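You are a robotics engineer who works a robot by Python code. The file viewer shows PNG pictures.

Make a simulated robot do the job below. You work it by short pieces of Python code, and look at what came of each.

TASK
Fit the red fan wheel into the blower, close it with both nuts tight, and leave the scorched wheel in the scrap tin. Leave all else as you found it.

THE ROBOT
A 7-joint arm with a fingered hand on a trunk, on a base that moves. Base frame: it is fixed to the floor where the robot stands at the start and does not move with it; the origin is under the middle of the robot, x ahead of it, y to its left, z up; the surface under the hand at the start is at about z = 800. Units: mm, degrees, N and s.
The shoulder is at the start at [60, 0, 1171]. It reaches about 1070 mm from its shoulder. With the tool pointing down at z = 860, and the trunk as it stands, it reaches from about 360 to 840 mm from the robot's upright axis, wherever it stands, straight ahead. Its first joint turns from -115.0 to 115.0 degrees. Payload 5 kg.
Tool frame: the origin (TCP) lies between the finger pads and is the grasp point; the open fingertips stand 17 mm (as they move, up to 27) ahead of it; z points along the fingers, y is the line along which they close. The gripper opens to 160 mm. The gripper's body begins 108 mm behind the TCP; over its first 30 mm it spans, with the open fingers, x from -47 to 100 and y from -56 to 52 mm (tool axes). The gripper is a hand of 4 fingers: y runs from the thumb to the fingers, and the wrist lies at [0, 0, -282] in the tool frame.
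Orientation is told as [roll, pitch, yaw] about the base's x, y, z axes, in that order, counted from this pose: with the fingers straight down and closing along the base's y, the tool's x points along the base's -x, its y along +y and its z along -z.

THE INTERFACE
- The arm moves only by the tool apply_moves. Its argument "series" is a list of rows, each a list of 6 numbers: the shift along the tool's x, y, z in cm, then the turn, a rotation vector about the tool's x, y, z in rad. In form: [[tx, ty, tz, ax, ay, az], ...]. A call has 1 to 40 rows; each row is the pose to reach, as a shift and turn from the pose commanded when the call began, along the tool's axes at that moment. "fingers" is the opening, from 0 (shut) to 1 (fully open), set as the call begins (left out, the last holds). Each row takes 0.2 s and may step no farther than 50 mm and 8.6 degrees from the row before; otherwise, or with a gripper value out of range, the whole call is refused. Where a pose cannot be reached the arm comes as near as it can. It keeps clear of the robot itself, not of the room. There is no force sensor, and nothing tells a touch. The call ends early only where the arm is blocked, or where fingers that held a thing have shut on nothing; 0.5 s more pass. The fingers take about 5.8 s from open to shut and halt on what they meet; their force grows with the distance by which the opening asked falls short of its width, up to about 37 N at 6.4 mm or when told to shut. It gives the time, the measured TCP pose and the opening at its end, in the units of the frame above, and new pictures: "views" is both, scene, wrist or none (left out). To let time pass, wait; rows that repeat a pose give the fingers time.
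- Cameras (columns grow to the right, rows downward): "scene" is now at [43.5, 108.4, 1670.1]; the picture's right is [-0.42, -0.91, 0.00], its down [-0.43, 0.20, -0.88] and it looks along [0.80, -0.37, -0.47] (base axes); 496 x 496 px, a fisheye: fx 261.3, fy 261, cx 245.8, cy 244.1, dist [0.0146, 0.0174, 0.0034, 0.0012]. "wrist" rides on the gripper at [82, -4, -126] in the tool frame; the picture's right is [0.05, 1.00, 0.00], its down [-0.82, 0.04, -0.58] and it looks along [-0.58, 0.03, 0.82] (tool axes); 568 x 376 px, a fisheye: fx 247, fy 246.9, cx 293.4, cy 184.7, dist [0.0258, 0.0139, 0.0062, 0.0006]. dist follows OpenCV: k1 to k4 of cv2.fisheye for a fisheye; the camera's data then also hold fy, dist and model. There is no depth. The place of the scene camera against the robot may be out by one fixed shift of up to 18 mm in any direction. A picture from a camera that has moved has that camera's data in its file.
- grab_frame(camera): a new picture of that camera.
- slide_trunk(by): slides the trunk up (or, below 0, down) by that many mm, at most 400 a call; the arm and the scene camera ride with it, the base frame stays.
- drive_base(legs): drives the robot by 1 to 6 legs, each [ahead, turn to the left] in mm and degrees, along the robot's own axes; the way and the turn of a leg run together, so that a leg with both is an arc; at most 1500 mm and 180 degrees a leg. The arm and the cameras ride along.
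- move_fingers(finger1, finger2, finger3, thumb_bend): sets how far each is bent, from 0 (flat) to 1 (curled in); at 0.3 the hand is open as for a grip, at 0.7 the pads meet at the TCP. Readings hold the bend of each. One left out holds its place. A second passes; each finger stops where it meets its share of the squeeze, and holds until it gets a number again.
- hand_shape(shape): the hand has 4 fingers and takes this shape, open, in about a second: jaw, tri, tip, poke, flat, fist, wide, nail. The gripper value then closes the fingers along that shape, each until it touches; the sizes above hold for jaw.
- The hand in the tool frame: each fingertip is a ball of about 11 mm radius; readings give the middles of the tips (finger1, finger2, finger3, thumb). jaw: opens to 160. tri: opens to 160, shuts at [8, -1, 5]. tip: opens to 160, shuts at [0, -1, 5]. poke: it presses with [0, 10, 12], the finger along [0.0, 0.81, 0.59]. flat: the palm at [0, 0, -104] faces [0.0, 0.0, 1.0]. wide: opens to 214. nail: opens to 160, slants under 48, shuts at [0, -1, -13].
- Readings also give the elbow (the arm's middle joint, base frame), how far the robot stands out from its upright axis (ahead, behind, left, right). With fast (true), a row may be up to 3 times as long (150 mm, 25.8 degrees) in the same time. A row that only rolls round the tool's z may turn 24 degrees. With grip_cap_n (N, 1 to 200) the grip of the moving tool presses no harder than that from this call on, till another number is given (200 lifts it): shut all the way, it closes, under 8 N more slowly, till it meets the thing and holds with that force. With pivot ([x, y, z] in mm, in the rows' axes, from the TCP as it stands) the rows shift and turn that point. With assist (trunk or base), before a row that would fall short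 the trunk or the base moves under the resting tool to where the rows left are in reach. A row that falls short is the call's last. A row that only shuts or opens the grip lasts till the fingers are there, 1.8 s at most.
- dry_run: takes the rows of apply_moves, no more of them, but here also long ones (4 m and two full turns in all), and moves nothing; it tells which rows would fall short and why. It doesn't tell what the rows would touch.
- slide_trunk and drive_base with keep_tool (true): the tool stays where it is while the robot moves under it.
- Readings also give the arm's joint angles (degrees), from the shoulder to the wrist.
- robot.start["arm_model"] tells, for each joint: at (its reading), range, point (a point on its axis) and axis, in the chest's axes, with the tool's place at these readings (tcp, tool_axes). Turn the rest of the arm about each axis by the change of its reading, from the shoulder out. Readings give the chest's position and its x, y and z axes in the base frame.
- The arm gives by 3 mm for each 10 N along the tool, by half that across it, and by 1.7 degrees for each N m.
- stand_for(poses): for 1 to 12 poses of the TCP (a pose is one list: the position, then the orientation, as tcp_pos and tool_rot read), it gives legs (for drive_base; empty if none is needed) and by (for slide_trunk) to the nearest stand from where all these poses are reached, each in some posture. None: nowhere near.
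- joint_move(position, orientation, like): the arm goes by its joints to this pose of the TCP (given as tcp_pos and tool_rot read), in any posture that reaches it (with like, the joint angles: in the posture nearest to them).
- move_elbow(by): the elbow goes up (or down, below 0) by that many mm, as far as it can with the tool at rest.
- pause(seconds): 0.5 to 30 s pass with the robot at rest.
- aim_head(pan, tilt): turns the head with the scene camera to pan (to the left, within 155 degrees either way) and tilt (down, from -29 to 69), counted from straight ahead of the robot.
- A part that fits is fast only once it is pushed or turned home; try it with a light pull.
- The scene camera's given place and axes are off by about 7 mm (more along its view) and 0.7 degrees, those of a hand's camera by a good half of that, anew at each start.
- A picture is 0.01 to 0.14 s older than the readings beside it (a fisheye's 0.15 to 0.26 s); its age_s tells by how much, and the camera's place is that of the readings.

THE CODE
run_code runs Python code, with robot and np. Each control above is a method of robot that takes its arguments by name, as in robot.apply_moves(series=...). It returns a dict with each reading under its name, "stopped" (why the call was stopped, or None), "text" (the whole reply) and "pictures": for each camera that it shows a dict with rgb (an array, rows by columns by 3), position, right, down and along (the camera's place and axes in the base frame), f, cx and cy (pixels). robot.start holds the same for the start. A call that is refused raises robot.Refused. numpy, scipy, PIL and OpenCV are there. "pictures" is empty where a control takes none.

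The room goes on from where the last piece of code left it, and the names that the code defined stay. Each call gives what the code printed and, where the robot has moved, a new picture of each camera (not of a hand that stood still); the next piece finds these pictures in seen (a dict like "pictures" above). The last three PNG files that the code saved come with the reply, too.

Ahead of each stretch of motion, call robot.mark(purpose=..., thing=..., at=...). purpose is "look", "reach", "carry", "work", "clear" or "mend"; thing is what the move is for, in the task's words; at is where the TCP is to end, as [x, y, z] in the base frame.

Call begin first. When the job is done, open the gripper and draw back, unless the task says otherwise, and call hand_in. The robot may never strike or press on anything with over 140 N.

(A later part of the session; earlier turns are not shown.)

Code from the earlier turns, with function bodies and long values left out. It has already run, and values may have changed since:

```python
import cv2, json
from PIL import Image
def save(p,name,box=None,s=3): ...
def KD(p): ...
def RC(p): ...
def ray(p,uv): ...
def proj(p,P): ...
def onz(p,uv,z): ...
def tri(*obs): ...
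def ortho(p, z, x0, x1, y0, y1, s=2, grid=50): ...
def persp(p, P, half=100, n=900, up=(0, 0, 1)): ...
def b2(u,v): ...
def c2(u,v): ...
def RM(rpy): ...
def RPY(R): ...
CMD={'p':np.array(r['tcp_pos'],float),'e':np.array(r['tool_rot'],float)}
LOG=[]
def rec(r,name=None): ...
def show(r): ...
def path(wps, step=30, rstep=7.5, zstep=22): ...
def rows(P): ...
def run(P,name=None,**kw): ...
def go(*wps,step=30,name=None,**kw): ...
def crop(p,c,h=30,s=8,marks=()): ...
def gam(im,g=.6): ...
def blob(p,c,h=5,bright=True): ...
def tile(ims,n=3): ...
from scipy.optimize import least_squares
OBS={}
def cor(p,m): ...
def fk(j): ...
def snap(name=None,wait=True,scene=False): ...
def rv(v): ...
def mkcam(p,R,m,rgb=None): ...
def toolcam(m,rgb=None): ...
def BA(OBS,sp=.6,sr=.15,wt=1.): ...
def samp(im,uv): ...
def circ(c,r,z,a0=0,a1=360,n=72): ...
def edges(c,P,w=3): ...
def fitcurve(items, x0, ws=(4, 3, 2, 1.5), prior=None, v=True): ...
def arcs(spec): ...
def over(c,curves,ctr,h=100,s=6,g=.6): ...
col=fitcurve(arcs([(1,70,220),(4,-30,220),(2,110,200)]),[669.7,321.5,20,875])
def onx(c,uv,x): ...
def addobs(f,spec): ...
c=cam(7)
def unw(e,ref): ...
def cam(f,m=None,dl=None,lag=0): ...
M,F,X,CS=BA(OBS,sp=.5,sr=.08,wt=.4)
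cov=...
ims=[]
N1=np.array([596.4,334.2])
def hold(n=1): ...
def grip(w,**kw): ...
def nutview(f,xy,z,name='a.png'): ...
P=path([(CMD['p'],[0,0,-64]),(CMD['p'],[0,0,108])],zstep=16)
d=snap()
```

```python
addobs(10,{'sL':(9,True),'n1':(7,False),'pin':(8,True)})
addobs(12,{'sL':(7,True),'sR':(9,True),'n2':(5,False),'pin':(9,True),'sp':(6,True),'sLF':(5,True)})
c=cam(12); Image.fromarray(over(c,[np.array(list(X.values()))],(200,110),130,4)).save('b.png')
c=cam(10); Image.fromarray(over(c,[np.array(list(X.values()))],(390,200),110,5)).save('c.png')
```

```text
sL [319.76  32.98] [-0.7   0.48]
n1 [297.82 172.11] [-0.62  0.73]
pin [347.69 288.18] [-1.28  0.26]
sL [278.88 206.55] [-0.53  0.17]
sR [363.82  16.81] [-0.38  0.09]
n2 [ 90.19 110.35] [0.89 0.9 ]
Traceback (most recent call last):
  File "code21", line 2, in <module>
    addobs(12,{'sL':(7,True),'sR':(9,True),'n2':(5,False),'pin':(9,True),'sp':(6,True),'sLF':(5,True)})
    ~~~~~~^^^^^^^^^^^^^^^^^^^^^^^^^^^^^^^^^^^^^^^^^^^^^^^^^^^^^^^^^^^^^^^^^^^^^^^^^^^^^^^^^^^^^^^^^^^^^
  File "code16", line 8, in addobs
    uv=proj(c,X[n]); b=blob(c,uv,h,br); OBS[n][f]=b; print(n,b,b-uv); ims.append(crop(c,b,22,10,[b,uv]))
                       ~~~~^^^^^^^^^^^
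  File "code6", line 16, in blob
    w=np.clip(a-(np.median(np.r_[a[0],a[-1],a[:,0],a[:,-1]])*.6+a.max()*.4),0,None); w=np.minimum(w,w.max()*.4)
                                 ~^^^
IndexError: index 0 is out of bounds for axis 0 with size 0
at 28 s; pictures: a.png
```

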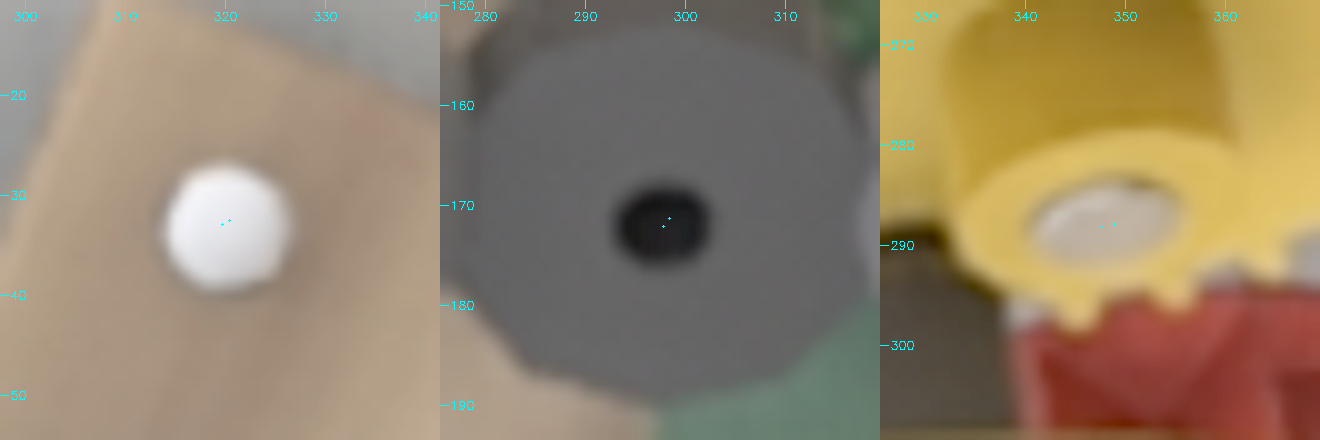

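```python
OBS['pin'][10]=(348.3,287.7)
addobs(12,{'sL':(7,True),'sR':(9,True),'n2':(5,False),'sp':(6,True),'sLF':(5,True)})
c=cam(12); Image.fromarray(over(c,[np.array(list(X.values()))],(200,110),130,4)).save('b.png')
c=cam(10); Image.fromarray(over(c,[np.array(list(X.values()))],(390,200),110,5)).save('c.png')
```

```text
sL [278.88 206.55] [-0.53  0.17]
sR [363.82  16.81] [-0.38  0.09]
n2 [ 90.19 110.35] [0.89 0.9 ]
sp [182.34 126.13] [ 3.03 -2.9 ]
sLF [126.95 159.97] [ 1.32 -0.46]
at 28 s; pictures: a.png, b.png, c.png
```

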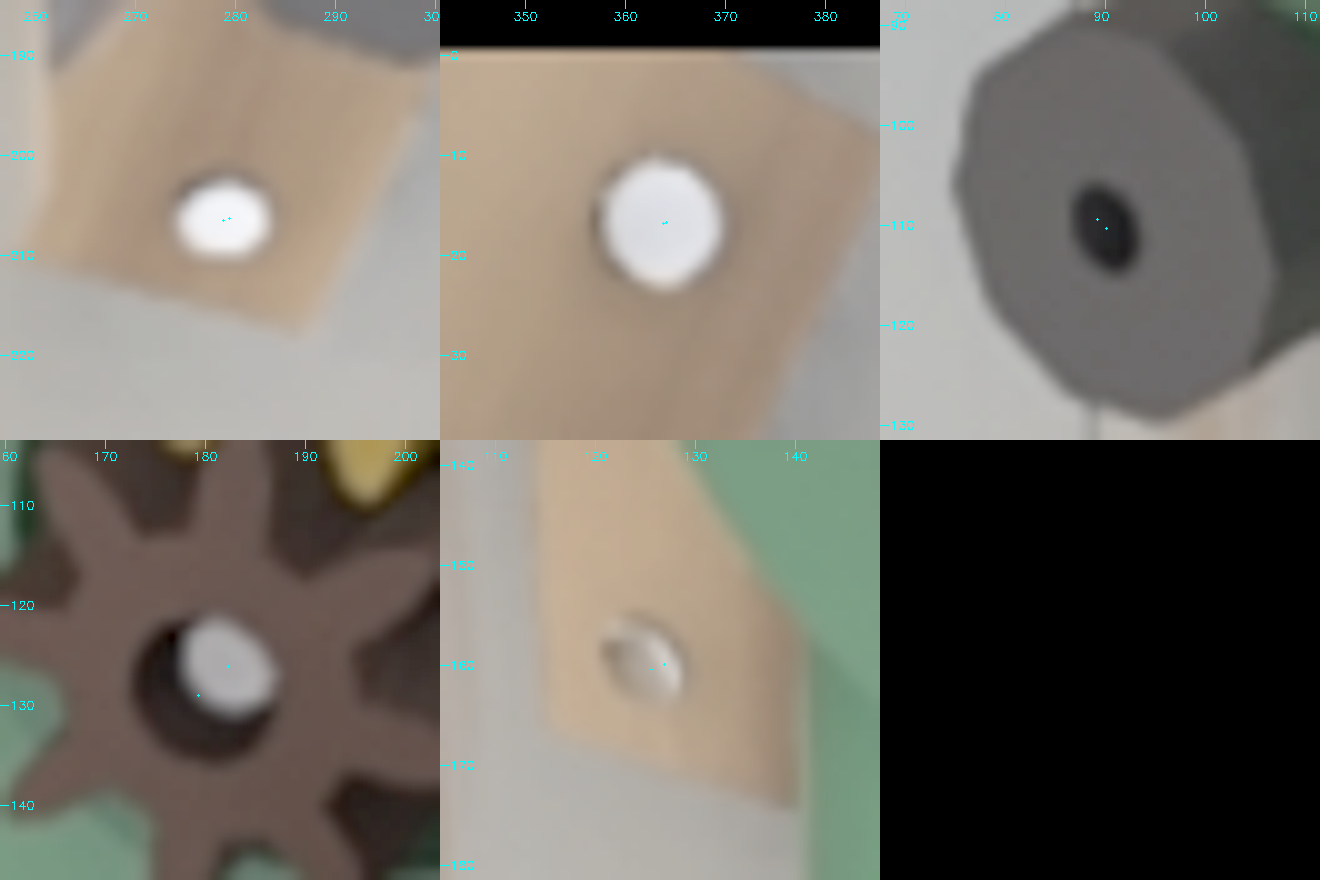

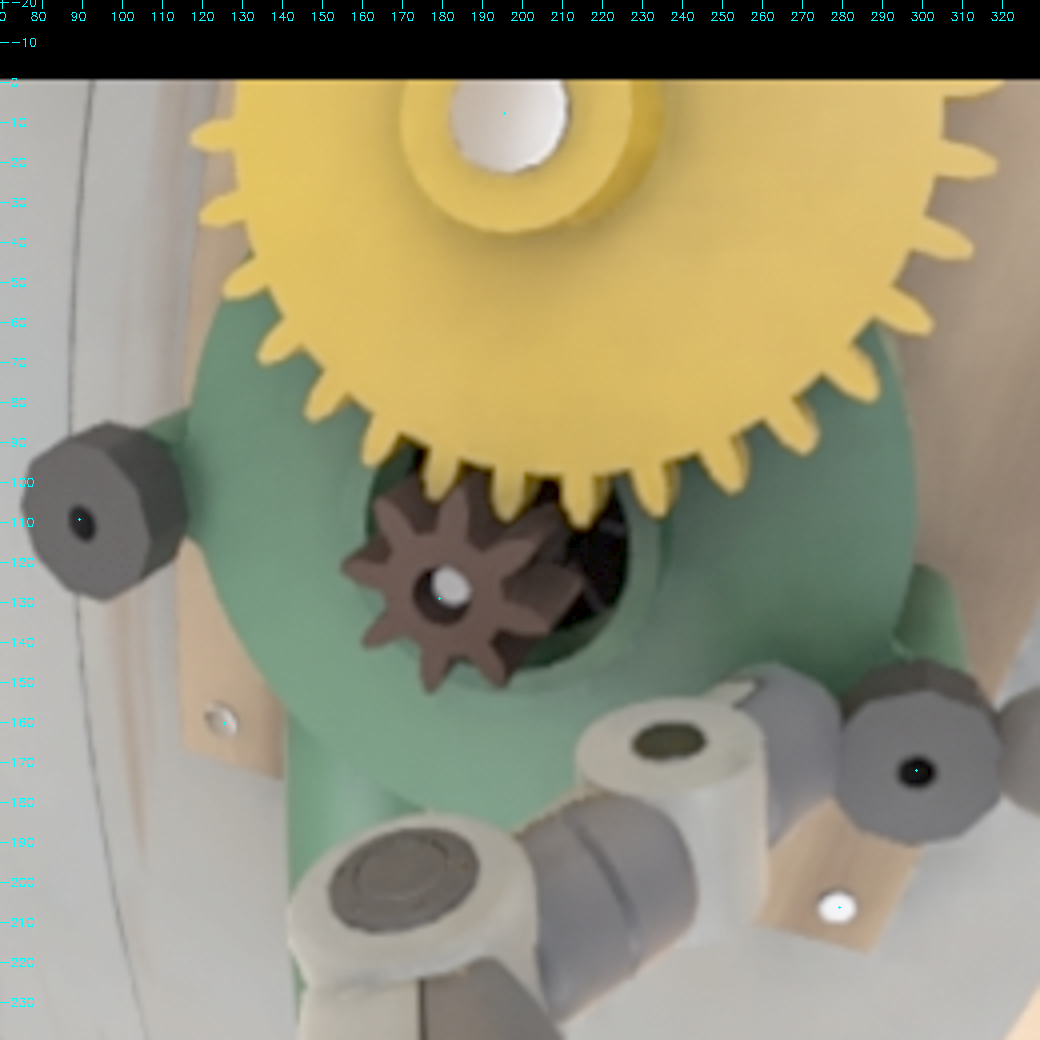

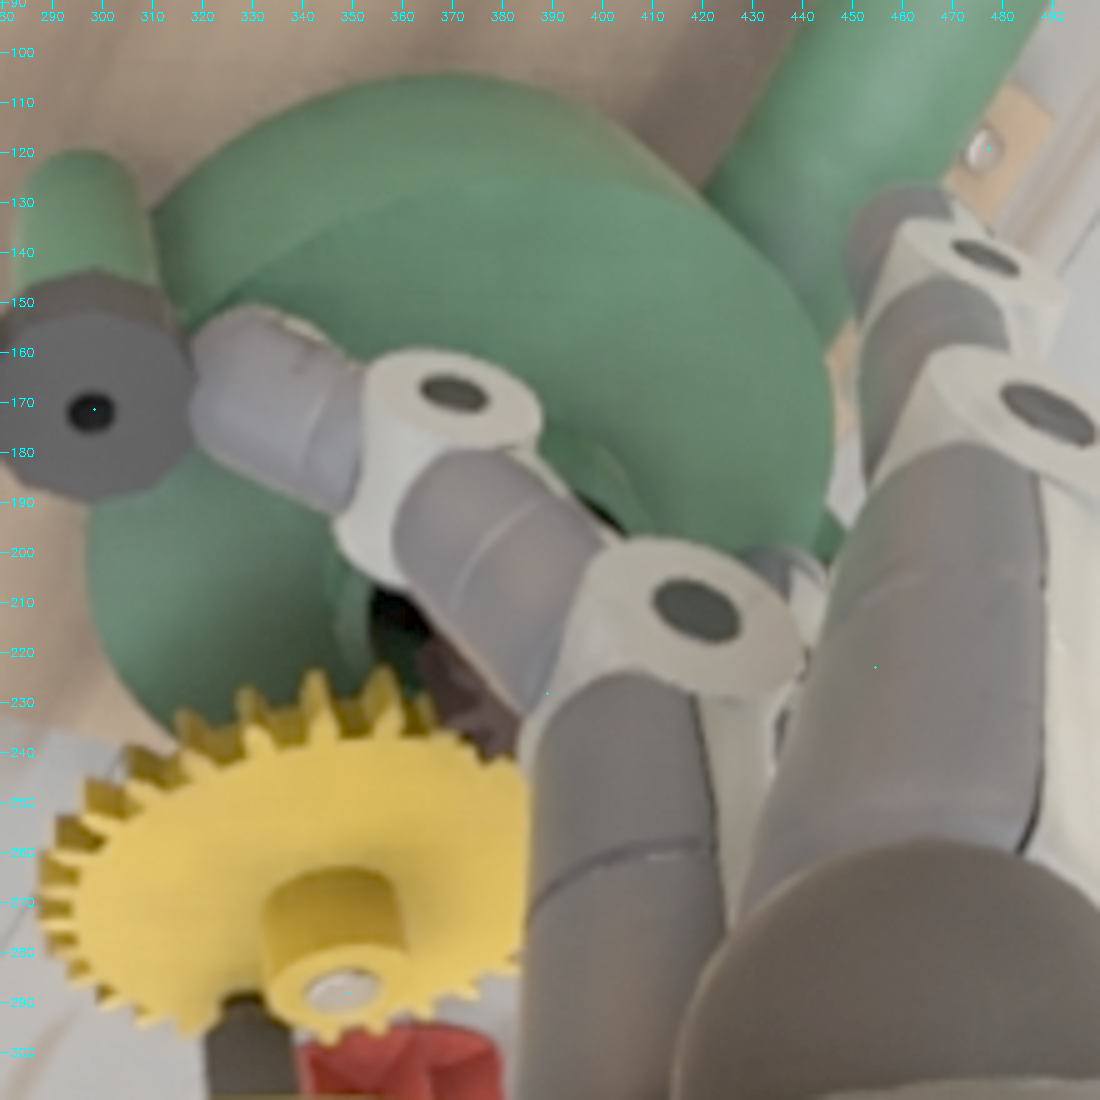

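```python
OBS['sp'][12]=(179.9,128.6); OBS['sLF'][12]=(124.9,159.4); OBS['pin'][12]=(196.3,7.3); OBS['sLF'][10]=(476,119.6); OBS['sR'][10]=(248.8,216.2)
M,F,X,CS=BA(OBS,sp=.5,sr=.08,wt=.4)
def onaxis(c,uv,xy):
    dd=ray(c,uv); o=c['position']; t=((np.array(xy[:2])-o[:2])@dd[:2])/(dd[:2]@dd[:2]); return o+t*dd
print(onaxis(CS[10],(297.82,172.11),X['n1']),onaxis(CS[12],(298.83,172.63),X['n1']))
d=grip(37); print(d['tips'],d['r']['bend'])
```

```text
cost 32.502747615876466 m [-0.35 -3.86 -3.83 -0.46 -0.13  0.28] [0.49 0.45 1.46 0.07 0.1  0.22]
0 [ 0.19  0.21 -0.05 -0.03 -0.02  0.02 -0.  ]
1 [-0.62 -0.01  0.28 -0.01 -0.01  0.04  0.06]
2 [ 0.3  -0.12  0.52  0.04 -0.01 -0.    0.03]
3 [ 0.17  0.18 -0.81  0.02 -0.    0.    0.02]
4 [ 0.09  0.18  0.16  0.    0.02 -0.02 -0.  ]
7 [-0.28 -0.82 -0.46  0.    0.01 -0.12  0.  ]
10 [ 0.23  0.47  0.24  0.   -0.06  0.01 -0.  ]
12 [-0.07 -0.09  0.12 -0.02  0.01  0.07 -0.  ]
sR [583.47 225.88 820.71] [0.44 0.43 1.55] [(0, [-0.2, 0.1]), (1, [-0.1, 0.1]), (2, [-0.1, -0.2]), (4, [-0.1, 0.2]), (7, [0.1, -0.3]), (12, [0.1, 0.0]), (10, [0.2, 0.1])]
sL [584.03 416.29 820.69] [0.44 0.46 1.55] [(0, [-0.0, 0.1]), (1, [-0.1, 0.2]), (2, [-0.2, -0.2]), (3, [-0.0, -0.2]), (4, [0.0, -0.0]), (7, [-0.1, -0.1]), (10, [-0.0, -0.1]), (12, [0.1, -0.3])]
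sLF [754.01 415.76 820.55] [0.76 0.7  1.56] [(1, [0.4, -0.1]), (2, [0.3, 0.1]), (7, [-0.2, 0.5]), (12, [0.2, 0.4]), (10, [0.1, 0.1])]
pin [669.24 259.21 910.68] [0.37 0.4  1.44] [(0, [-0.2, -0.1]), (1, [0.2, 0.2]), (2, [0.2, -0.1]), (3, [-0.1, 0.2]), (4, [0.0, -0.1]), (7, [-0.3, 0.1]), (10, [-0.1, 0.1]), (12, [-0.0, 0.0])]
crank [669.67 226.23 927.41] [0.51 0.48 1.46] [(0, [0.4, 0.0]), (1, [-0.7, -0.1]), (3, [-0.2, -0.3])]
n1 [596.33 334.17 884.32] [0.23 0.26 1.46] [(1, [-0.0, -0.1]), (2, [-0.1, 0.4]), (3, [0.0, -0.0]), (4, [-0.1, 0.0]), (7, [0.3, 0.0]), (10, [-0.0, -0.2])]
sp [669.47 321.16 898.79] [0.31 0.34 1.46] [(1, [0.4, -0.3]), (3, [0.1, 0.2]), (4, [0.1, -0.0]), (12, [-0.2, -0.1])]
n2 [742.71 333.56 884.31] [0.87 0.76 1.47] [(0, [1.0, -0.3]), (1, [0.3, -0.0]), (7, [-0.3, 0.0]), (12, [-0.4, -0.5])]
tips [[-2.2, 0.4], [-1.5, 0.1], [-1.2, 0.6], [-0.2, 2.8]]
[596.34 334.18 884.58] [596.04 334.04 884.88]
#13 t 29.4 stop None p [597.8, 333.4, 884.3] e [0.1, 0.4, 107.7] cmd [596.4 334.2 886. ] [  0.   0. 108.] w 38.5 j [0.8, 33.3, 35.9, 123.6, -46.0, 39.4, -134.2]
  tips [[0.3, 28.5, 6.5], [-0.1, -31.0, 3.8]]
[[ 30.  121.5 -11.1]
 [  0.3  28.5   6.5]
 [-29.8 119.  -10.2]
 [ -0.1 -31.    3.8]] [0.04, 0.61, 0.05, 0.6]
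at 29 s; pictures: scene, wrist
```

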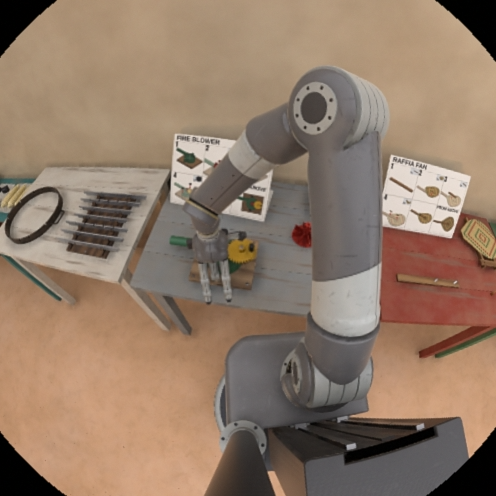

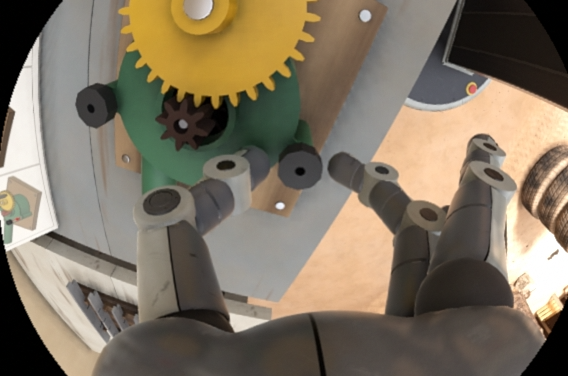

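```python
def roll(yaw,zstep=23,**kw): return run(path([(CMD['p'],[0,0,yaw])],zstep=zstep),**kw)
def decagon(xy,R,z,ph,skip=None,n=5):
    P=[]
    for k in range(10):
        a,b=np.radians(ph+36*k-18),np.radians(ph+36*k+18)
        for t in np.linspace(.15,.85,n): P.append([xy[0]+R*((1-t)*np.cos(a)+t*np.cos(b)),xy[1]+R*((1-t)*np.sin(a)+t*np.sin(b)),z])
    return np.array(P)
def phase(c,xyz):
    # azimuth of a flat's normal, mod 36
    im=np.sqrt(c['rgb'].astype(float)); best=[]
    for ph in np.arange(0,36,1.):
        sc=0
        for R in np.arange(13.7,15.1,.2):
            g=np.linalg.norm(samp(im,proj(c,decagon(xyz,R+.35,xyz[2],ph,n=9)))-samp(im,proj(c,decagon(xyz,R-.35,xyz[2],ph,n=9))),axis=1); sc=max(sc,g.mean())
        best.append(sc)
    best=np.array(best); z=(best*np.exp(2j*np.pi*np.arange(36)/36)).sum(); return (np.degrees(np.angle(z))/10)%36
for f,q in ((4,X['n1']),(7,X['n1']),(10,[596.34,334.18,884.58]),(12,[596.04,334.04,884.88]),(12,X['n2']),(7,X['n2'])): print(f,phase(CS[f],q))
robot.mark(purpose="work",thing="near nut",at=[596,334,887])
d=run(path([([*N1,887],[0,0,100]),([*N1,887],[0,0,-73])],rstep=8.3,zstep=23))
d=grip(19,grip_cap_n=200); print(d['tips'])
P=path([(CMD['p'],[0,0,136]),([*N1,891],[0,0,143])],zstep=19)
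print(robot.dry_run(series=rows(P))['text'])
d=run(P)
d=snap(); print(d['tips'])
uv,Q=nutview(len(LOG)-1,N1,885.5); print(phase(cam(len(LOG)-1),Q))
```

```text
4 18.665552747781327
7 17.38042022685087
10 14.289389578671102
12 13.08437502057022
12 15.430041661304
7 17.776017182242846
#14 t 31.6 stop None p [596.4, 332.9, 886.6] e [-0.3, 0.0, -73.3] cmd [596.4 334.2 887. ] [  0.   0. -73.] w 38.5 j [-33.6, 27.9, -3.7, 123.4, -5.0, 33.6, 14.4]
#15 t 33.8 stop None p [597.2, 333.3, 885.8] e [-0.1, -0.2, -72.7] cmd [596.4 334.2 887. ] [  0.   0. -73.] w 25.9 j [-33.7, 28.0, -3.6, 123.5, -5.2, 33.4, 14.2]
  tips [[0.2, 21.2, 5.7], [-0.1, -23.8, 2.8]]
[[ 29.4  95.5   3.7]
 [  0.2  21.2   5.7]
 [-29.4  99.3   2.2]
 [ -0.1 -23.8   2.8]]
every row is in reach
fingertips at the last pose, as now bent (base frame): [[563.0, 239.0, 887.0], [584.0, 316.0, 886.0], [513.0, 272.0, 888.0], [611.0, 352.0, 888.0]]
#16 t 36.6 stop None p [595.5, 332.9, 888.6] e [0.3, 0.0, 143.2] cmd [596.4 334.2 891. ] [  0.   0. 143.] w 24.9 j [7.3, 35.9, 43.8, 123.8, -53.9, 42.7, -164.8]
#17 t 37.1 stop None p [595.5, 332.9, 888.6] e [0.3, 0.0, 143.1] cmd [596.4 334.2 891. ] [  0.   0. 143.] w 24.9 j [7.3, 35.9, 43.7, 123.8, -53.9, 42.7, -164.7]
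[[ 30.1  95.4   3.8]
 [  0.3  20.6   5.6]
 [-29.8  94.5   5.2]
 [ -0.8 -23.2   2.9]]
hole px [298.55 168.29] -> on axis [595.65 332.94 885.45] in tool [ 0.1  -0.14  3.15]
11.04350433746357
at 37 s; pictures: scene, wrist, a.png
```

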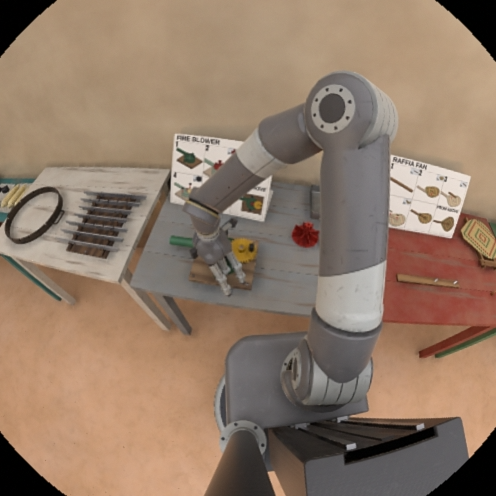

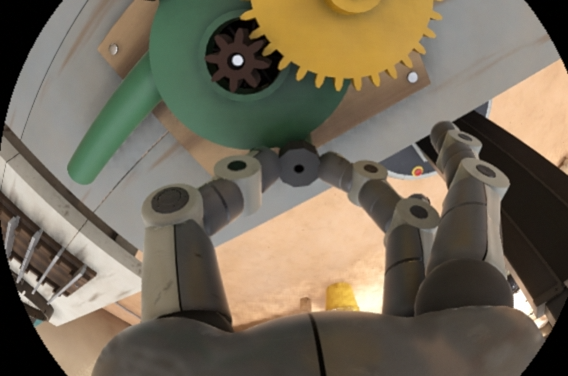

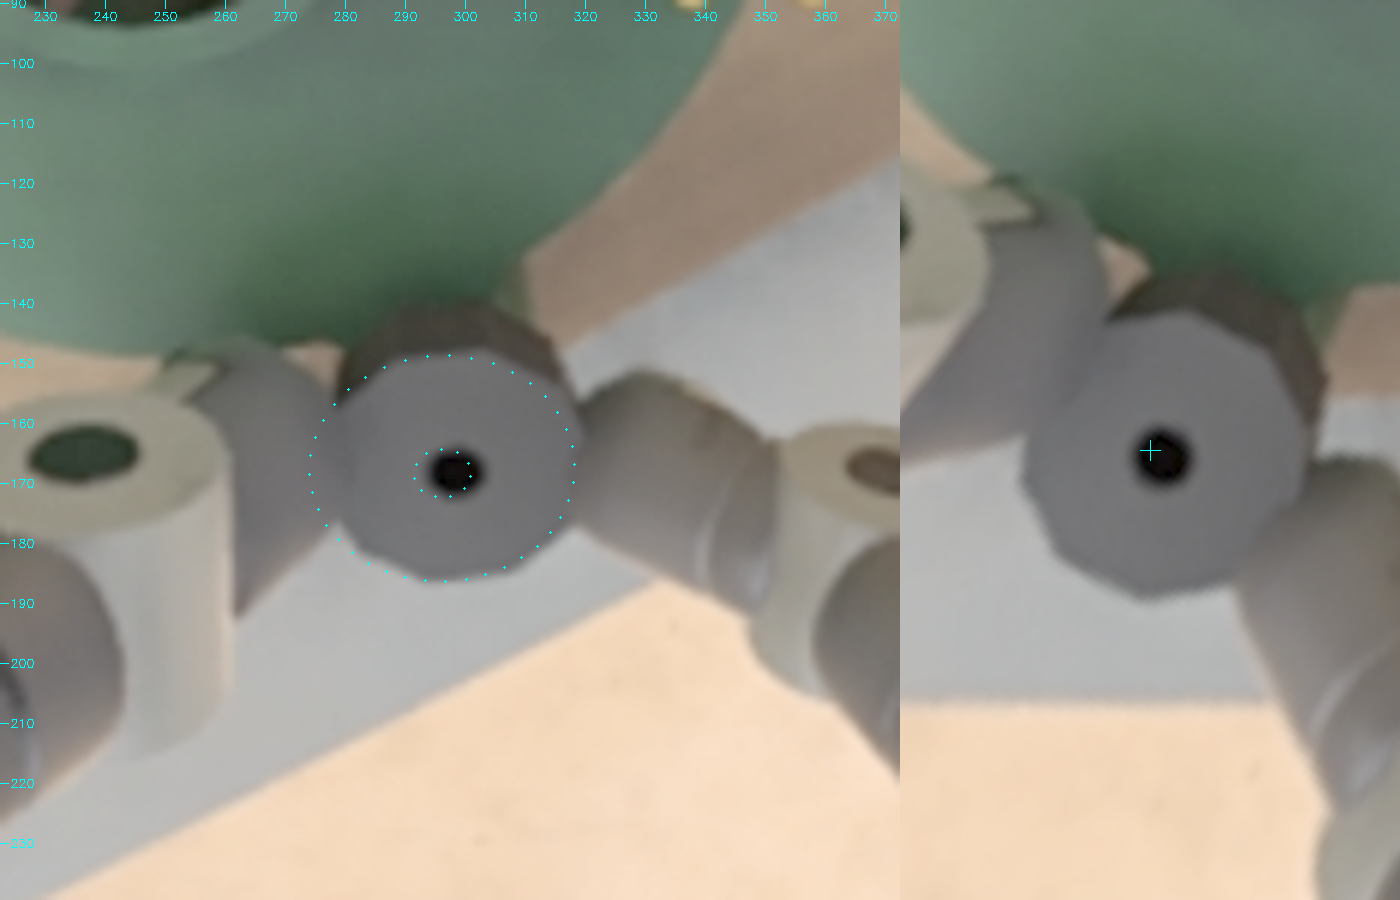

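```python
print([l for l in d['r']['text'].split('\n') if 'allow' in l])
print(robot.dry_run(series=rows(path([(CMD['p'],[0,0,175])],zstep=8)))['text'])
def refine(f,spec,v=True):
    c0=cam(f); ob={}
    for n,(h,br) in spec.items():
        try:
            uv=proj(c0,X[n]); b=blob(c0,uv,h,br)
            if np.linalg.norm(b-uv)<3.5: ob[n]=b
        except Exception as e: pass
    def res(x):
        c=cam(f,M,x); return np.concatenate([(proj(c,X[n])-ob[n])/.35 for n in ob]+[x/np.array([.6]*3+[.08]*3)])
    s=least_squares(res,np.zeros(6))
    if v: print('refine',list(ob),s.x,round(s.cost,1))
    CS[f]=cam(f,M,s.x); return CS[f]
c=refine(17,{'sR':(8,True),'sp':(9,True)}); print(onaxis(c,uv,N1))
```

```text
[]
would fall short: row 3, 4 (row 3: joint 7 at its end (1 is at the shoulder); short by 0.0 mm and 5.0 degrees; another posture of the arm reaches the last pose; with assist the robot looks for a place from which the rows are in reach)
fingertips at the last pose, as now bent (base frame): [[618.0, 236.0, 887.0], [595.0, 312.0, 885.0], [558.0, 242.0, 886.0], [599.0, 356.0, 888.0]]
refine ['sR'] [-0.05  1.62 -0.52  0.05 -0.   -0.01] 5.3
[596.35 334.12 886.33]
at 37 s; pictures: scene, wrist
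```

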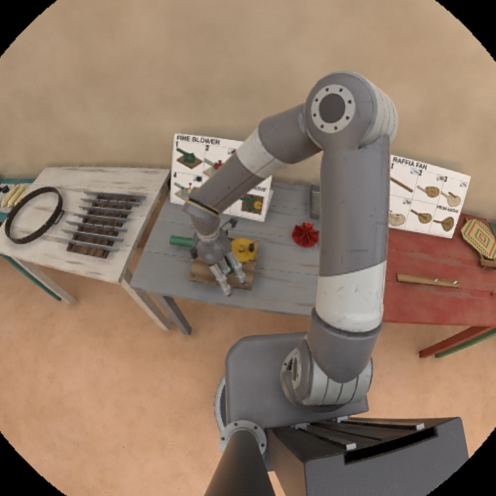

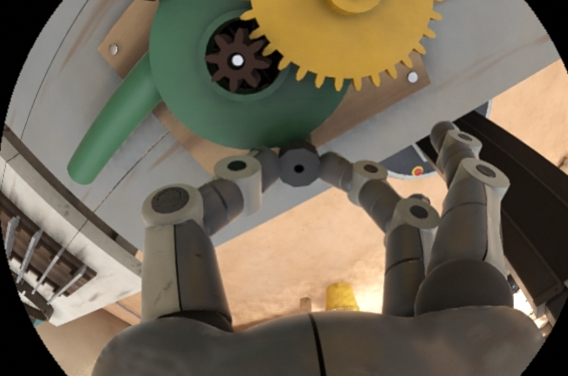

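```python
def stroke(xy,z,y0,y1,dz=3.5,w=37,zstep=19,opened=False):
    if not opened: grip(w)
    s=np.sign(y0-CMD['e'][2])
    run(path([([*xy,z],[0,0,CMD['e'][2]+8*s]),([*xy,z],[0,0,y0])],rstep=8.3,zstep=23))
    grip(0,grip_cap_n=32)
    s=np.sign(y1-y0)
    if dz: run(path([(CMD['p'],[0,0,y1-8*s]),([*xy,z+dz],[0,0,y1])],rstep=8.3,zstep=zstep))
    else: run(path([(CMD['p'],[0,0,y1])],zstep=zstep))
    return snap()
d=stroke(N1,887.5,-43,156)
f=len(LOG)-1; uv,Q=nutview(f,N1,887)
c=refine(f,{'sR':(8,True),'sL':(7,True),'sLF':(7,True)}); Q=onaxis(c,uv,N1); print(Q,phase(c,Q))
```

```text
#18 t 39.1 stop None p [595.9, 334.0, 890.5] e [0.2, 0.0, 143.1] cmd [596.4 334.2 891. ] [  0.   0. 143.] w 36.8 j [7.4, 35.7, 44.1, 123.6, -53.5, 43.2, -165.2]
  tips [[-0.1, 29.2, 6.1], [0.0, -31.3, 4.7]]
#19 t 41.4 stop None p [595.9, 334.4, 887.0] e [-0.4, -0.2, -43.5] cmd [596.4 334.2 887.5] [  0.   0. -43.] w 36.8 j [-27.9, 27.9, 3.0, 123.4, -11.9, 33.8, -9.2]
#20 t 42.9 stop None p [595.1, 334.3, 886.7] e [-0.2, -0.2, -43.0] cmd [596.4 334.2 887.5] [  0.   0. -43.] w 25.2 j [-27.9, 28.0, 3.2, 123.5, -12.0, 33.6, -9.5]
  tips [[0.3, 20.7, 4.6], [0.0, -23.8, 3.2]]
#21 t 45.8 stop None p [596.8, 333.6, 887.7] e [0.3, 0.1, 156.0] cmd [596.4 334.2 891. ] [  0.   0. 156.] w 24.7 j [15.0, 41.4, 53.5, 123.6, -65.4, 49.2, -172.3]
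#22 t 46.3 stop None p [597.0, 333.6, 887.7] e [0.2, 0.0, 155.9] cmd [596.4 334.2 891. ] [  0.   0. 156.] w 24.7 j [15.0, 41.3, 53.4, 123.6, -65.3, 49.1, -172.1]
hole px [299.33 170.41] -> on axis [596.19 333.55 885.75] in tool [-0.72  0.37  1.95]
refine ['sR', 'sLF'] [ 0.56  0.81  0.81  0.03 -0.04 -0.08] 4.8
[596.48 334.45 886.1 ] 25.370498269076624
at 46 s; pictures: scene, wrist, a.png
```

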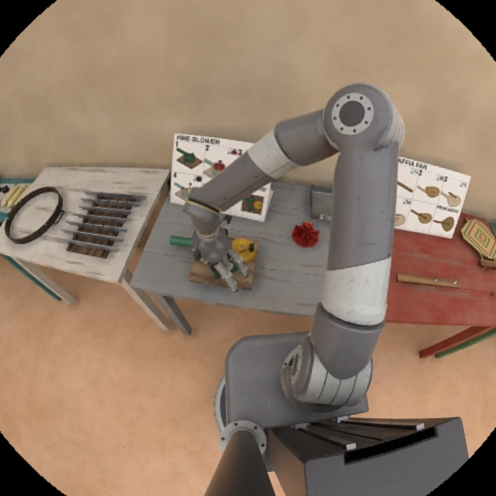

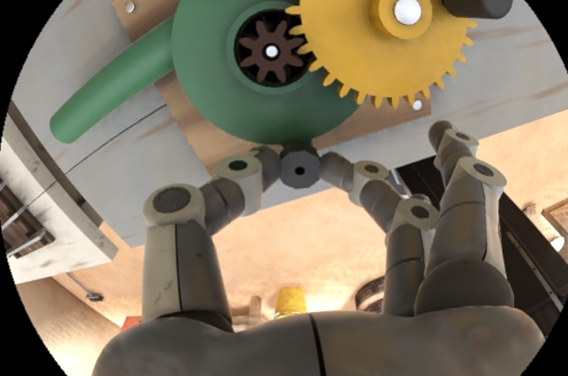

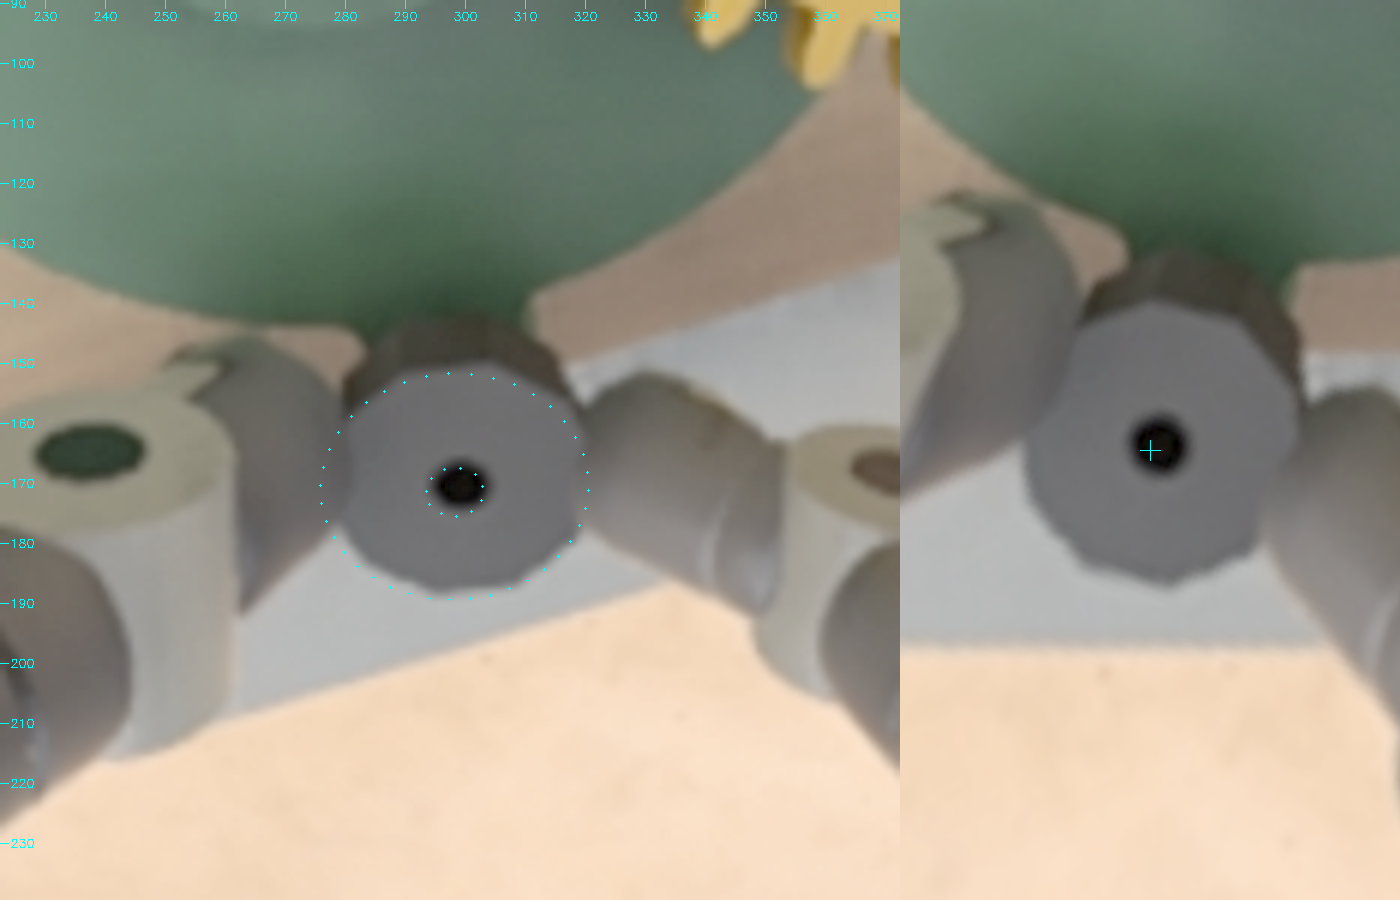

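```python
d=stroke(N1,888,-61,155,dz=4)
f=len(LOG)-1; uv,Q=nutview(f,N1,887)
c=refine(f,{'sR':(8,True),'sL':(7,True),'sLF':(7,True)}); Q=onaxis(c,uv,N1); print(Q,phase(c,Q),LOG[-3]['tips'])
```

```text
#23 t 47.6 stop None p [596.5, 333.8, 892.7] e [-0.1, 0.1, 155.8] cmd [596.4 334.2 891. ] [  0.   0. 156.] w 38.3 j [15.4, 40.9, 53.9, 123.7, -64.9, 49.2, -172.3]
  tips [[-0.1, 29.3, 6.0], [0.0, -31.2, 4.1]]
#24 t 50.3 stop None p [596.3, 334.2, 887.3] e [-0.1, 0.0, -61.7] cmd [596.4 334.2 888. ] [  0.   0. -61.] w 38.4 j [-20.1, 28.3, 11.6, 123.5, -19.7, 33.9, 15.3]
#25 t 51.8 stop None p [596.0, 334.0, 887.0] e [-0.1, 0.1, -61.1] cmd [596.4 334.2 888. ] [  0.   0. -61.] w 25.7 j [-20.0, 28.3, 11.7, 123.6, -19.8, 33.7, 15.0]
  tips [[-0.4, 19.7, 4.8], [-0.6, -23.8, 2.7]]
#26 t 54.7 stop None p [596.4, 333.2, 886.8] e [0.2, -0.1, 155.1] cmd [596.4 334.2 892. ] [  0.   0. 155.] w 24.9 j [14.9, 41.1, 53.2, 123.6, -64.6, 48.9, -171.7]
#27 t 55.2 stop None p [596.4, 333.3, 886.9] e [0.2, -0.1, 154.9] cmd [596.4 334.2 892. ] [  0.   0. 155.] w 24.9 j [14.9, 41.1, 53.2, 123.6, -64.6, 48.8, -171.5]
hole px [298.63 169.69] -> on axis [596.16 333.51 884.78] in tool [-0.3  -0.09  2.12]
refine ['sR', 'sLF'] [ 0.39  0.86  1.61  0.02 -0.06 -0.1 ] 9.3
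[596.47 334.4  886.25] 20.822881491754856 [[ 30.1 112.8  -4.2]
 [ -0.4  19.7   4.8]
 [-29.7 111.5  -5.3]
 [ -0.6 -23.8   2.7]]
at 55 s; pictures: scene, wrist, a.png
```

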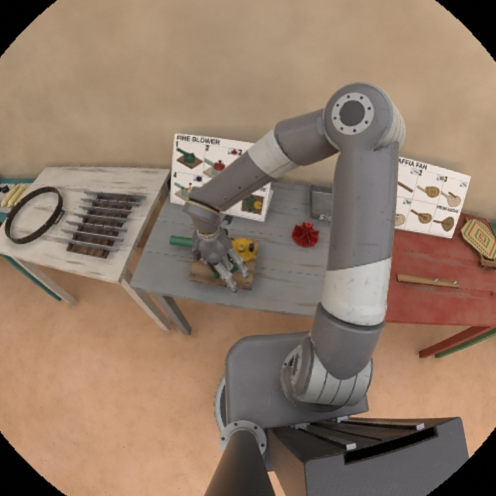

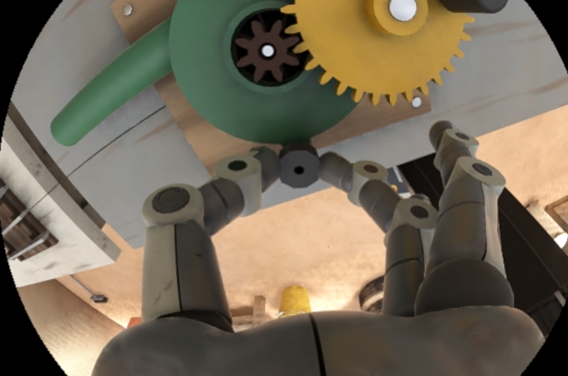

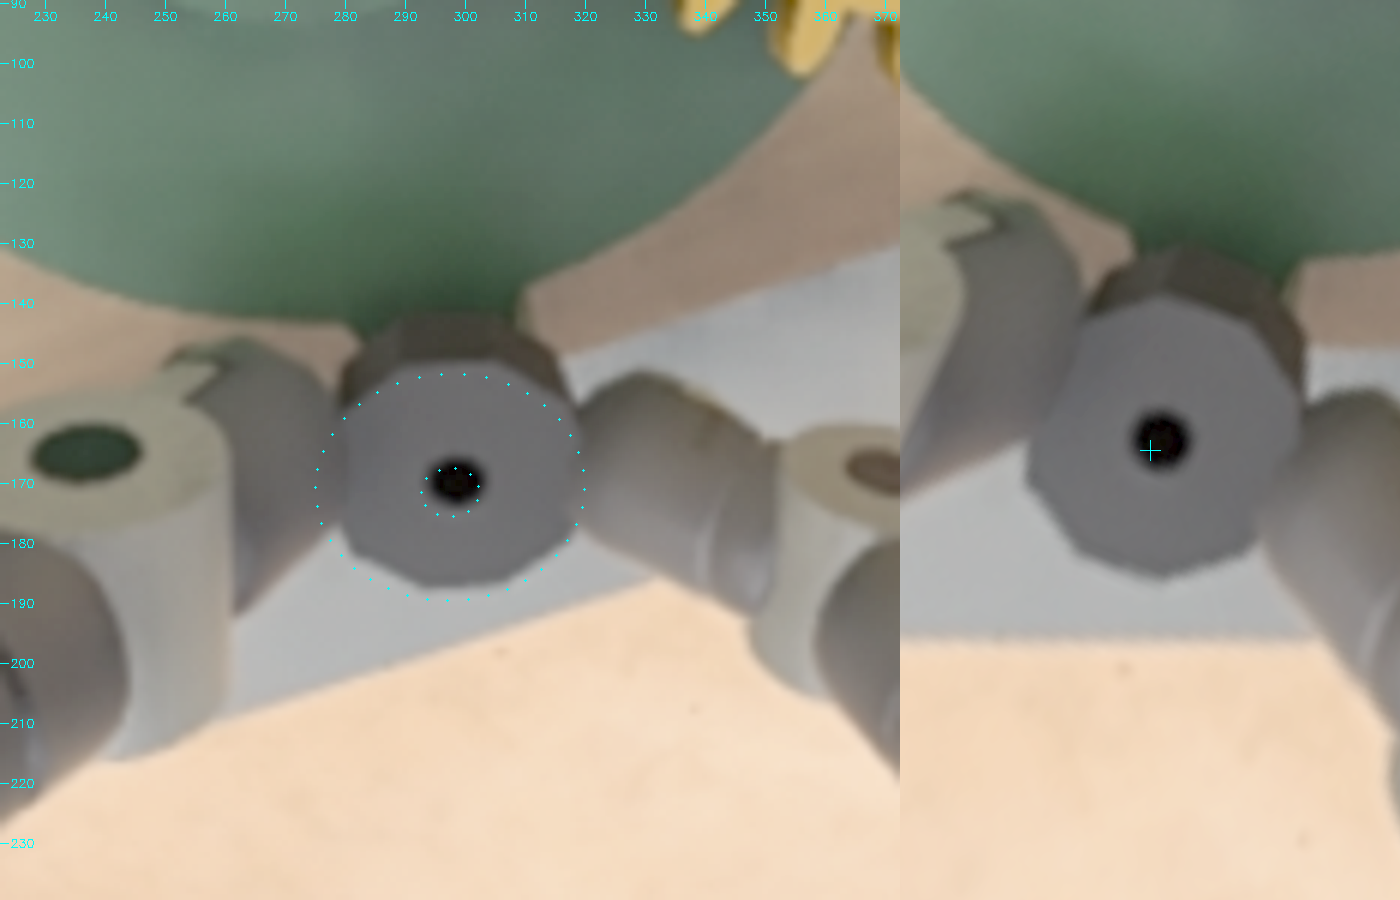

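```python
cov=fitcurve(arcs([(1,15,110),(1,-35,-15),(4,60,160),(4,180,205),(2,180,220),(7,10,150),(7,185,220),(0,190,225),(10,30,150),(12,20,80),(12,180,215)]),cov)
col=fitcurve(arcs([(1,70,220),(4,-30,220),(2,110,200),(12,120,210),(12,-30,10)]),col)
def line(a,b,n=30): return np.linspace(np.array(a,float),np.array(b,float),n)
def locate(f,pts,curves,sp=1.5,sr=.25,v=True):
    x=np.zeros(6)
    for w in (4,2.5,1.5):
        c=cam(f,M,x); Es=[]
        for P in curves:
            e,n,ok=edges(c,P,w); ok&=(e[:,1]>3)&(e[:,1]<310)&(e[:,0]>10)&(e[:,0]<558); Es.append((e,n,ok))
        def res(x):
            c=cam(f,M,x)
            return np.concatenate([(proj(c,P)-uv)/.3 for P,uv in pts]*2+[(((proj(c,P)-e)*n).sum(1))[ok]/.6 for P,(e,n,ok) in zip(curves,Es)]+[x/np.array([sp]*3+[sr]*3)])
        s=least_squares(res,x,loss='soft_l1',f_scale=1); x=s.x
    if v: print('locate',f,x,round(s.cost,1),len(s.fun))
    CS[f]=cam(f,M,x); return CS[f]
def bl(f,n,h,br=True): c=cam(f); return (X[n],blob(c,proj(c,X[n]),h,br))
rim=lambda a,b: circ(cov[:2],cov[2],cov[3],a,b,30)
for f,pts,cv in [(10,[bl(10,'sL',9),(X['pin'],OBS['pin'][10])],[rim(30,150),rim(188,215)]),(12,[bl(12,'sL',7),bl(12,'sR',9),bl(12,'n2',5,False)],[rim(20,80),rim(180,215)]),(17,[bl(17,'sR',8)],[rim(60,135),rim(182,205)]),(22,[bl(22,'sR',8)],[rim(60,155),rim(182,205)]),(27,[bl(27,'sR',8)],[rim(60,155),rim(182,205)])]:
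    c=locate(f,pts,cv+([circ(col[:2],col[2],col[3],0,200,40)] if f>12 else [])); uv=blob(c,(298,170),8,False); print('   ',onaxis(c,uv,N1), 'cam reading err',LOG[f]['W']['position']-c['position'], c['tR'].T@(LOG[f]['W']['position']-c['position']))
Image.fromarray(gam(tile([crop(CS[f],(298,160),36,8) for f in (10,17,22,27)],2),.5)).save('a.png')
```

```text
[669.38 320.97  64.02 866.53] med 0.2 398
[669.14 320.86  21.26 879.68] med 0.2 199
locate 10 [ 0.16  0.5   0.34  0.02 -0.13  0.03] 2.7 65
    [596.3  334.15 884.59] cam reading err [ 0.89 -0.39 -3.77] [-0.63  0.72  3.77]
locate 12 [ 0.27 -0.09  0.21 -0.13  0.08 -0.03] 5.7 74
    [596.33 334.17 884.75] cam reading err [-5.84 -2.64 -4.81] [0.7  6.34 4.85]
locate 17 [-0.22  1.64 -1.32  0.15  0.04 -0.07] 7.1 106
    [596.32 334.06 885.79] cam reading err [-6.13 -4.07 -3.62] [-2.44  6.92  3.65]
locate 22 [-0.32  0.59 -0.13  0.12  0.01  0.02] 5.0 110
    [596.33 333.99 886.38] cam reading err [-4.28 -5.36 -3.91] [-1.72  6.63  3.92]
locate 27 [-0.47  0.63  1.09  0.16  0.05  0.01] 6.2 110
    [596.3  333.93 886.91] cam reading err [-4.17 -4.21 -3.9 ] [-1.97  5.58  3.92]
at 55 s; pictures: a.png
```

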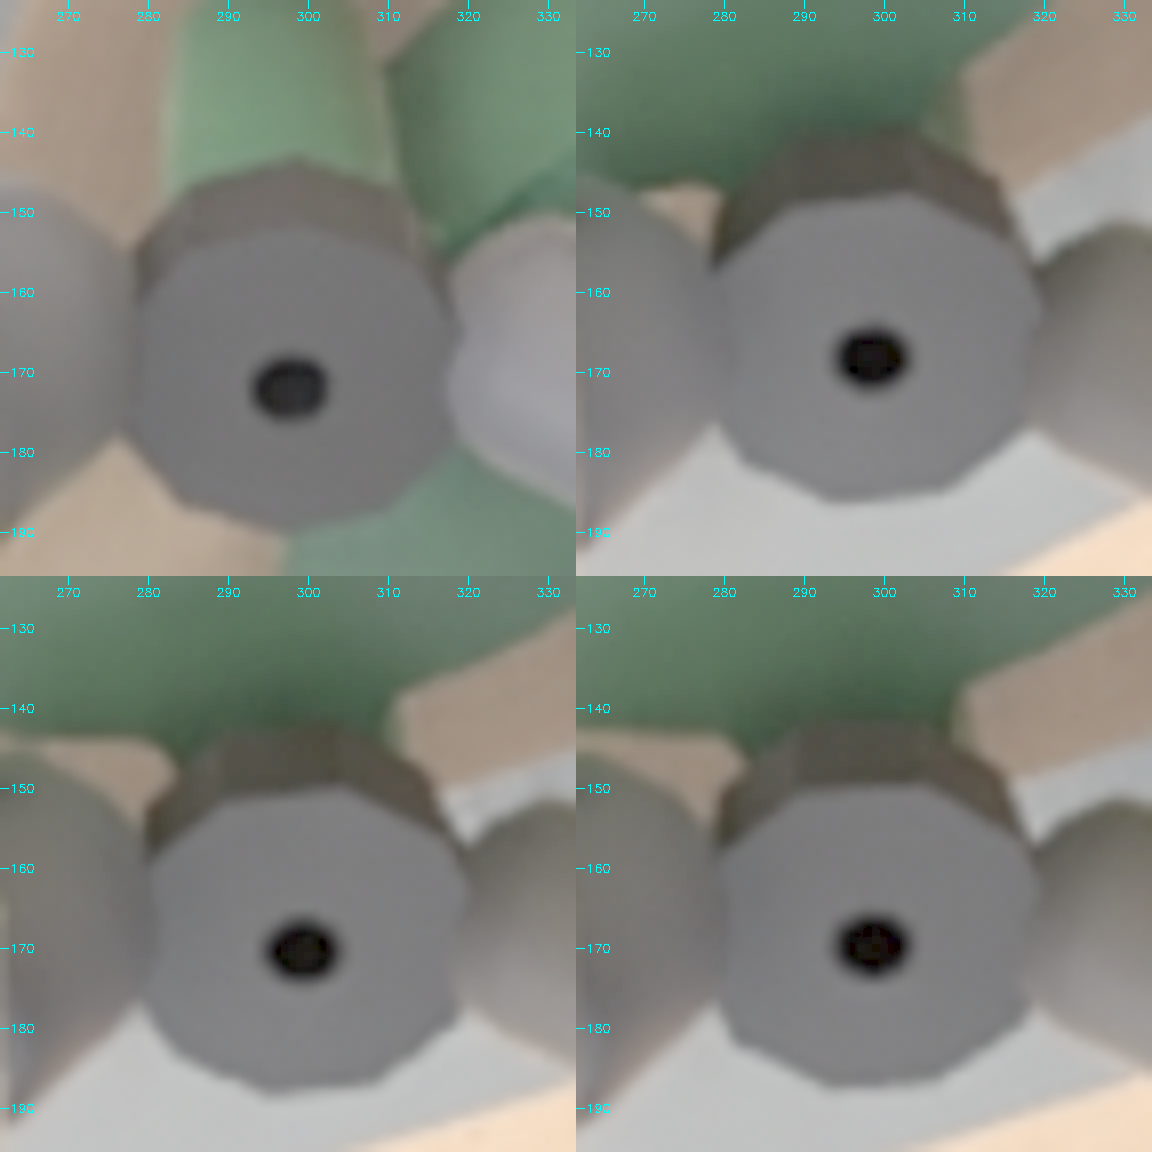

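```python
def meas1(f):
    c=locate(f,[bl(f,'sR',8)],[rim(60,155),rim(182,205),circ(col[:2],col[2],col[3],0,200,40)],v=False); uv=blob(c,(298,170),8,False); Q=onaxis(c,uv,N1)
    print('  nut',Q,'px',uv,'phase',round(phase(c,Q),1)); return Q
TURN1=175+212+195+212; zn=886.9
for i in range(3):
    d=stroke(N1,zn+1,-62,157,dz=4); TURN1+=215
    Q=meas1(len(LOG)-1); rise=Q[2]-zn; zn=Q[2]; print('TURNS',TURN1/360,'rise',rise)
    if rise>1.4 or rise<0 or d['p'][2]>CMD['p'][2]-1.3: break
nutview(len(LOG)-1,N1,zn)
```

```text
#28 t 56.5 stop None p [597.9, 332.7, 891.8] e [0.1, -0.1, 154.9] cmd [596.4 334.2 892. ] [  0.   0. 155.] w 37.0 j [15.2, 40.8, 53.5, 123.7, -64.3, 48.9, -171.8]
  tips [[0.1, 28.0, 6.1], [-0.5, -30.4, 4.2]]
#29 t 59.2 stop None p [597.2, 333.3, 887.3] e [-0.1, -0.2, -62.3] cmd [596.4 334.2 887.9] [  0.   0. -62.] w 36.9 j [-20.0, 28.3, 11.8, 123.5, -20.3, 34.0, 16.5]
#30 t 60.7 stop None p [596.7, 332.4, 888.9] e [-0.1, 0.0, -62.0] cmd [596.4 334.2 887.9] [  0.   0. -62.] w 24.1 j [-19.9, 28.3, 11.9, 123.7, -20.3, 33.9, 16.3]
  tips [[-0.4, 21.0, 5.6], [-0.3, -23.0, 4.0]]
#31 t 63.6 stop None p [595.7, 332.6, 888.0] e [0.2, 0.1, 157.2] cmd [596.4 334.2 891.9] [  0.   0. 157.] w 24.2 j [16.1, 42.3, 55.2, 123.7, -67.3, 50.5, -172.4]
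#32 t 64.1 stop None p [595.6, 332.7, 888.0] e [0.2, 0.3, 157.3] cmd [596.4 334.2 891.9] [  0.   0. 157.] w 24.2 j [16.1, 42.3, 55.1, 123.7, -67.4, 50.4, -172.2]
  nut [596.36 334.05 887.47] px [299.38 169.21] phase 21.1
TURNS 2.8027777777777776 rise 0.568714978444973
#33 t 65.6 stop None p [597.7, 332.9, 891.8] e [0.2, 0.4, 157.0] cmd [596.4 334.2 891.9] [  0.   0. 157.] w 38.0 j [16.3, 42.0, 55.2, 123.7, -67.2, 50.5, -172.3]
  tips [[0.5, 28.8, 6.4], [0.2, -31.0, 3.9]]
#34 t 68.3 stop None p [596.3, 333.3, 888.6] e [-0.2, 0.0, -62.4] cmd [596.4 334.2 888.5] [  0.   0. -62.] w 38.0 j [-16.4, 28.5, 15.7, 123.6, -23.7, 34.5, 19.4]
#35 t 70.0 stop None p [596.1, 333.2, 886.7] e [-0.1, 0.0, -62.1] cmd [596.4 334.2 888.5] [  0.   0. -62.] w 25.8 j [-16.4, 28.6, 15.8, 123.7, -23.9, 34.3, 19.2]
  tips [[-1.1, 19.9, 4.5], [0.4, -23.2, 3.7]]
#36 t 73.1 stop None p [597.5, 333.4, 888.8] e [0.3, -0.2, 157.3] cmd [596.4 334.2 892.5] [  0.   0. 157.] w 24.3 j [16.8, 42.9, 55.9, 123.5, -67.7, 51.3, -172.8]
#37 t 73.6 stop None p [597.6, 333.4, 888.8] e [0.3, -0.2, 157.2] cmd [596.4 334.2 892.5] [  0.   0. 157.] w 24.0 j [16.8, 42.9, 55.9, 123.5, -67.7, 51.3, -172.7]
  nut [596.32 333.93 888.03] px [299.64 169.58] phase 17.3
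TURNS 3.4 rise 0.5610543192096884
#38 t 75.1 stop None p [596.6, 334.1, 893.2] e [0.1, -0.1, 157.1] cmd [596.4 334.2 892.5] [  0.   0. 157.] w 38.0 j [17.1, 42.5, 56.3, 123.4, -67.4, 51.4, -172.8]
  tips [[-0.4, 29.1, 6.1], [0.2, -31.7, 3.5]]
#39 t 77.8 stop None p [597.1, 331.6, 888.8] e [-0.1, -0.2, -62.6] cmd [596.4 334.2 889. ] [  0.   0. -62.] w 38.3 j [-16.0, 28.5, 16.4, 123.6, -24.9, 34.7, 20.5]
#40 t 79.8 stop None p [596.6, 333.3, 889.3] e [-0.1, -0.2, -62.0] cmd [596.4 334.2 889. ] [  0.   0. -62.] w 25.3 j [-16.0, 28.5, 16.5, 123.7, -25.1, 34.6, 20.1]
  tips [[0.2, 20.6, 5.2], [0.6, -24.6, 3.0]]
#41 t 82.9 stop None p [595.9, 333.1, 894.8] e [-0.2, 0.1, 157.2] cmd [596.4 334.2 893. ] [  0.   0. 157.] w 24.7 j [17.1, 42.1, 56.2, 123.9, -67.4, 50.8, -172.6]
#42 t 83.4 stop None p [595.4, 333.0, 894.7] e [-0.2, 0.1, 156.9] cmd [596.4 334.2 893. ] [  0.   0. 157.] w 24.7 j [17.2, 42.0, 56.2, 124.1, -67.3, 50.6, -172.2]
  nut [596.49 334.46 892.25] px [297.8  169.74] phase 19.9
TURNS 3.9972222222222222 rise 4.2231582879087455
hole px [297.8  169.74] -> on axis [596.15 333.44 894.  ] in tool [ 0.52 -0.69  0.7 ]
at 83 s; pictures: scene, wrist, a.png
```

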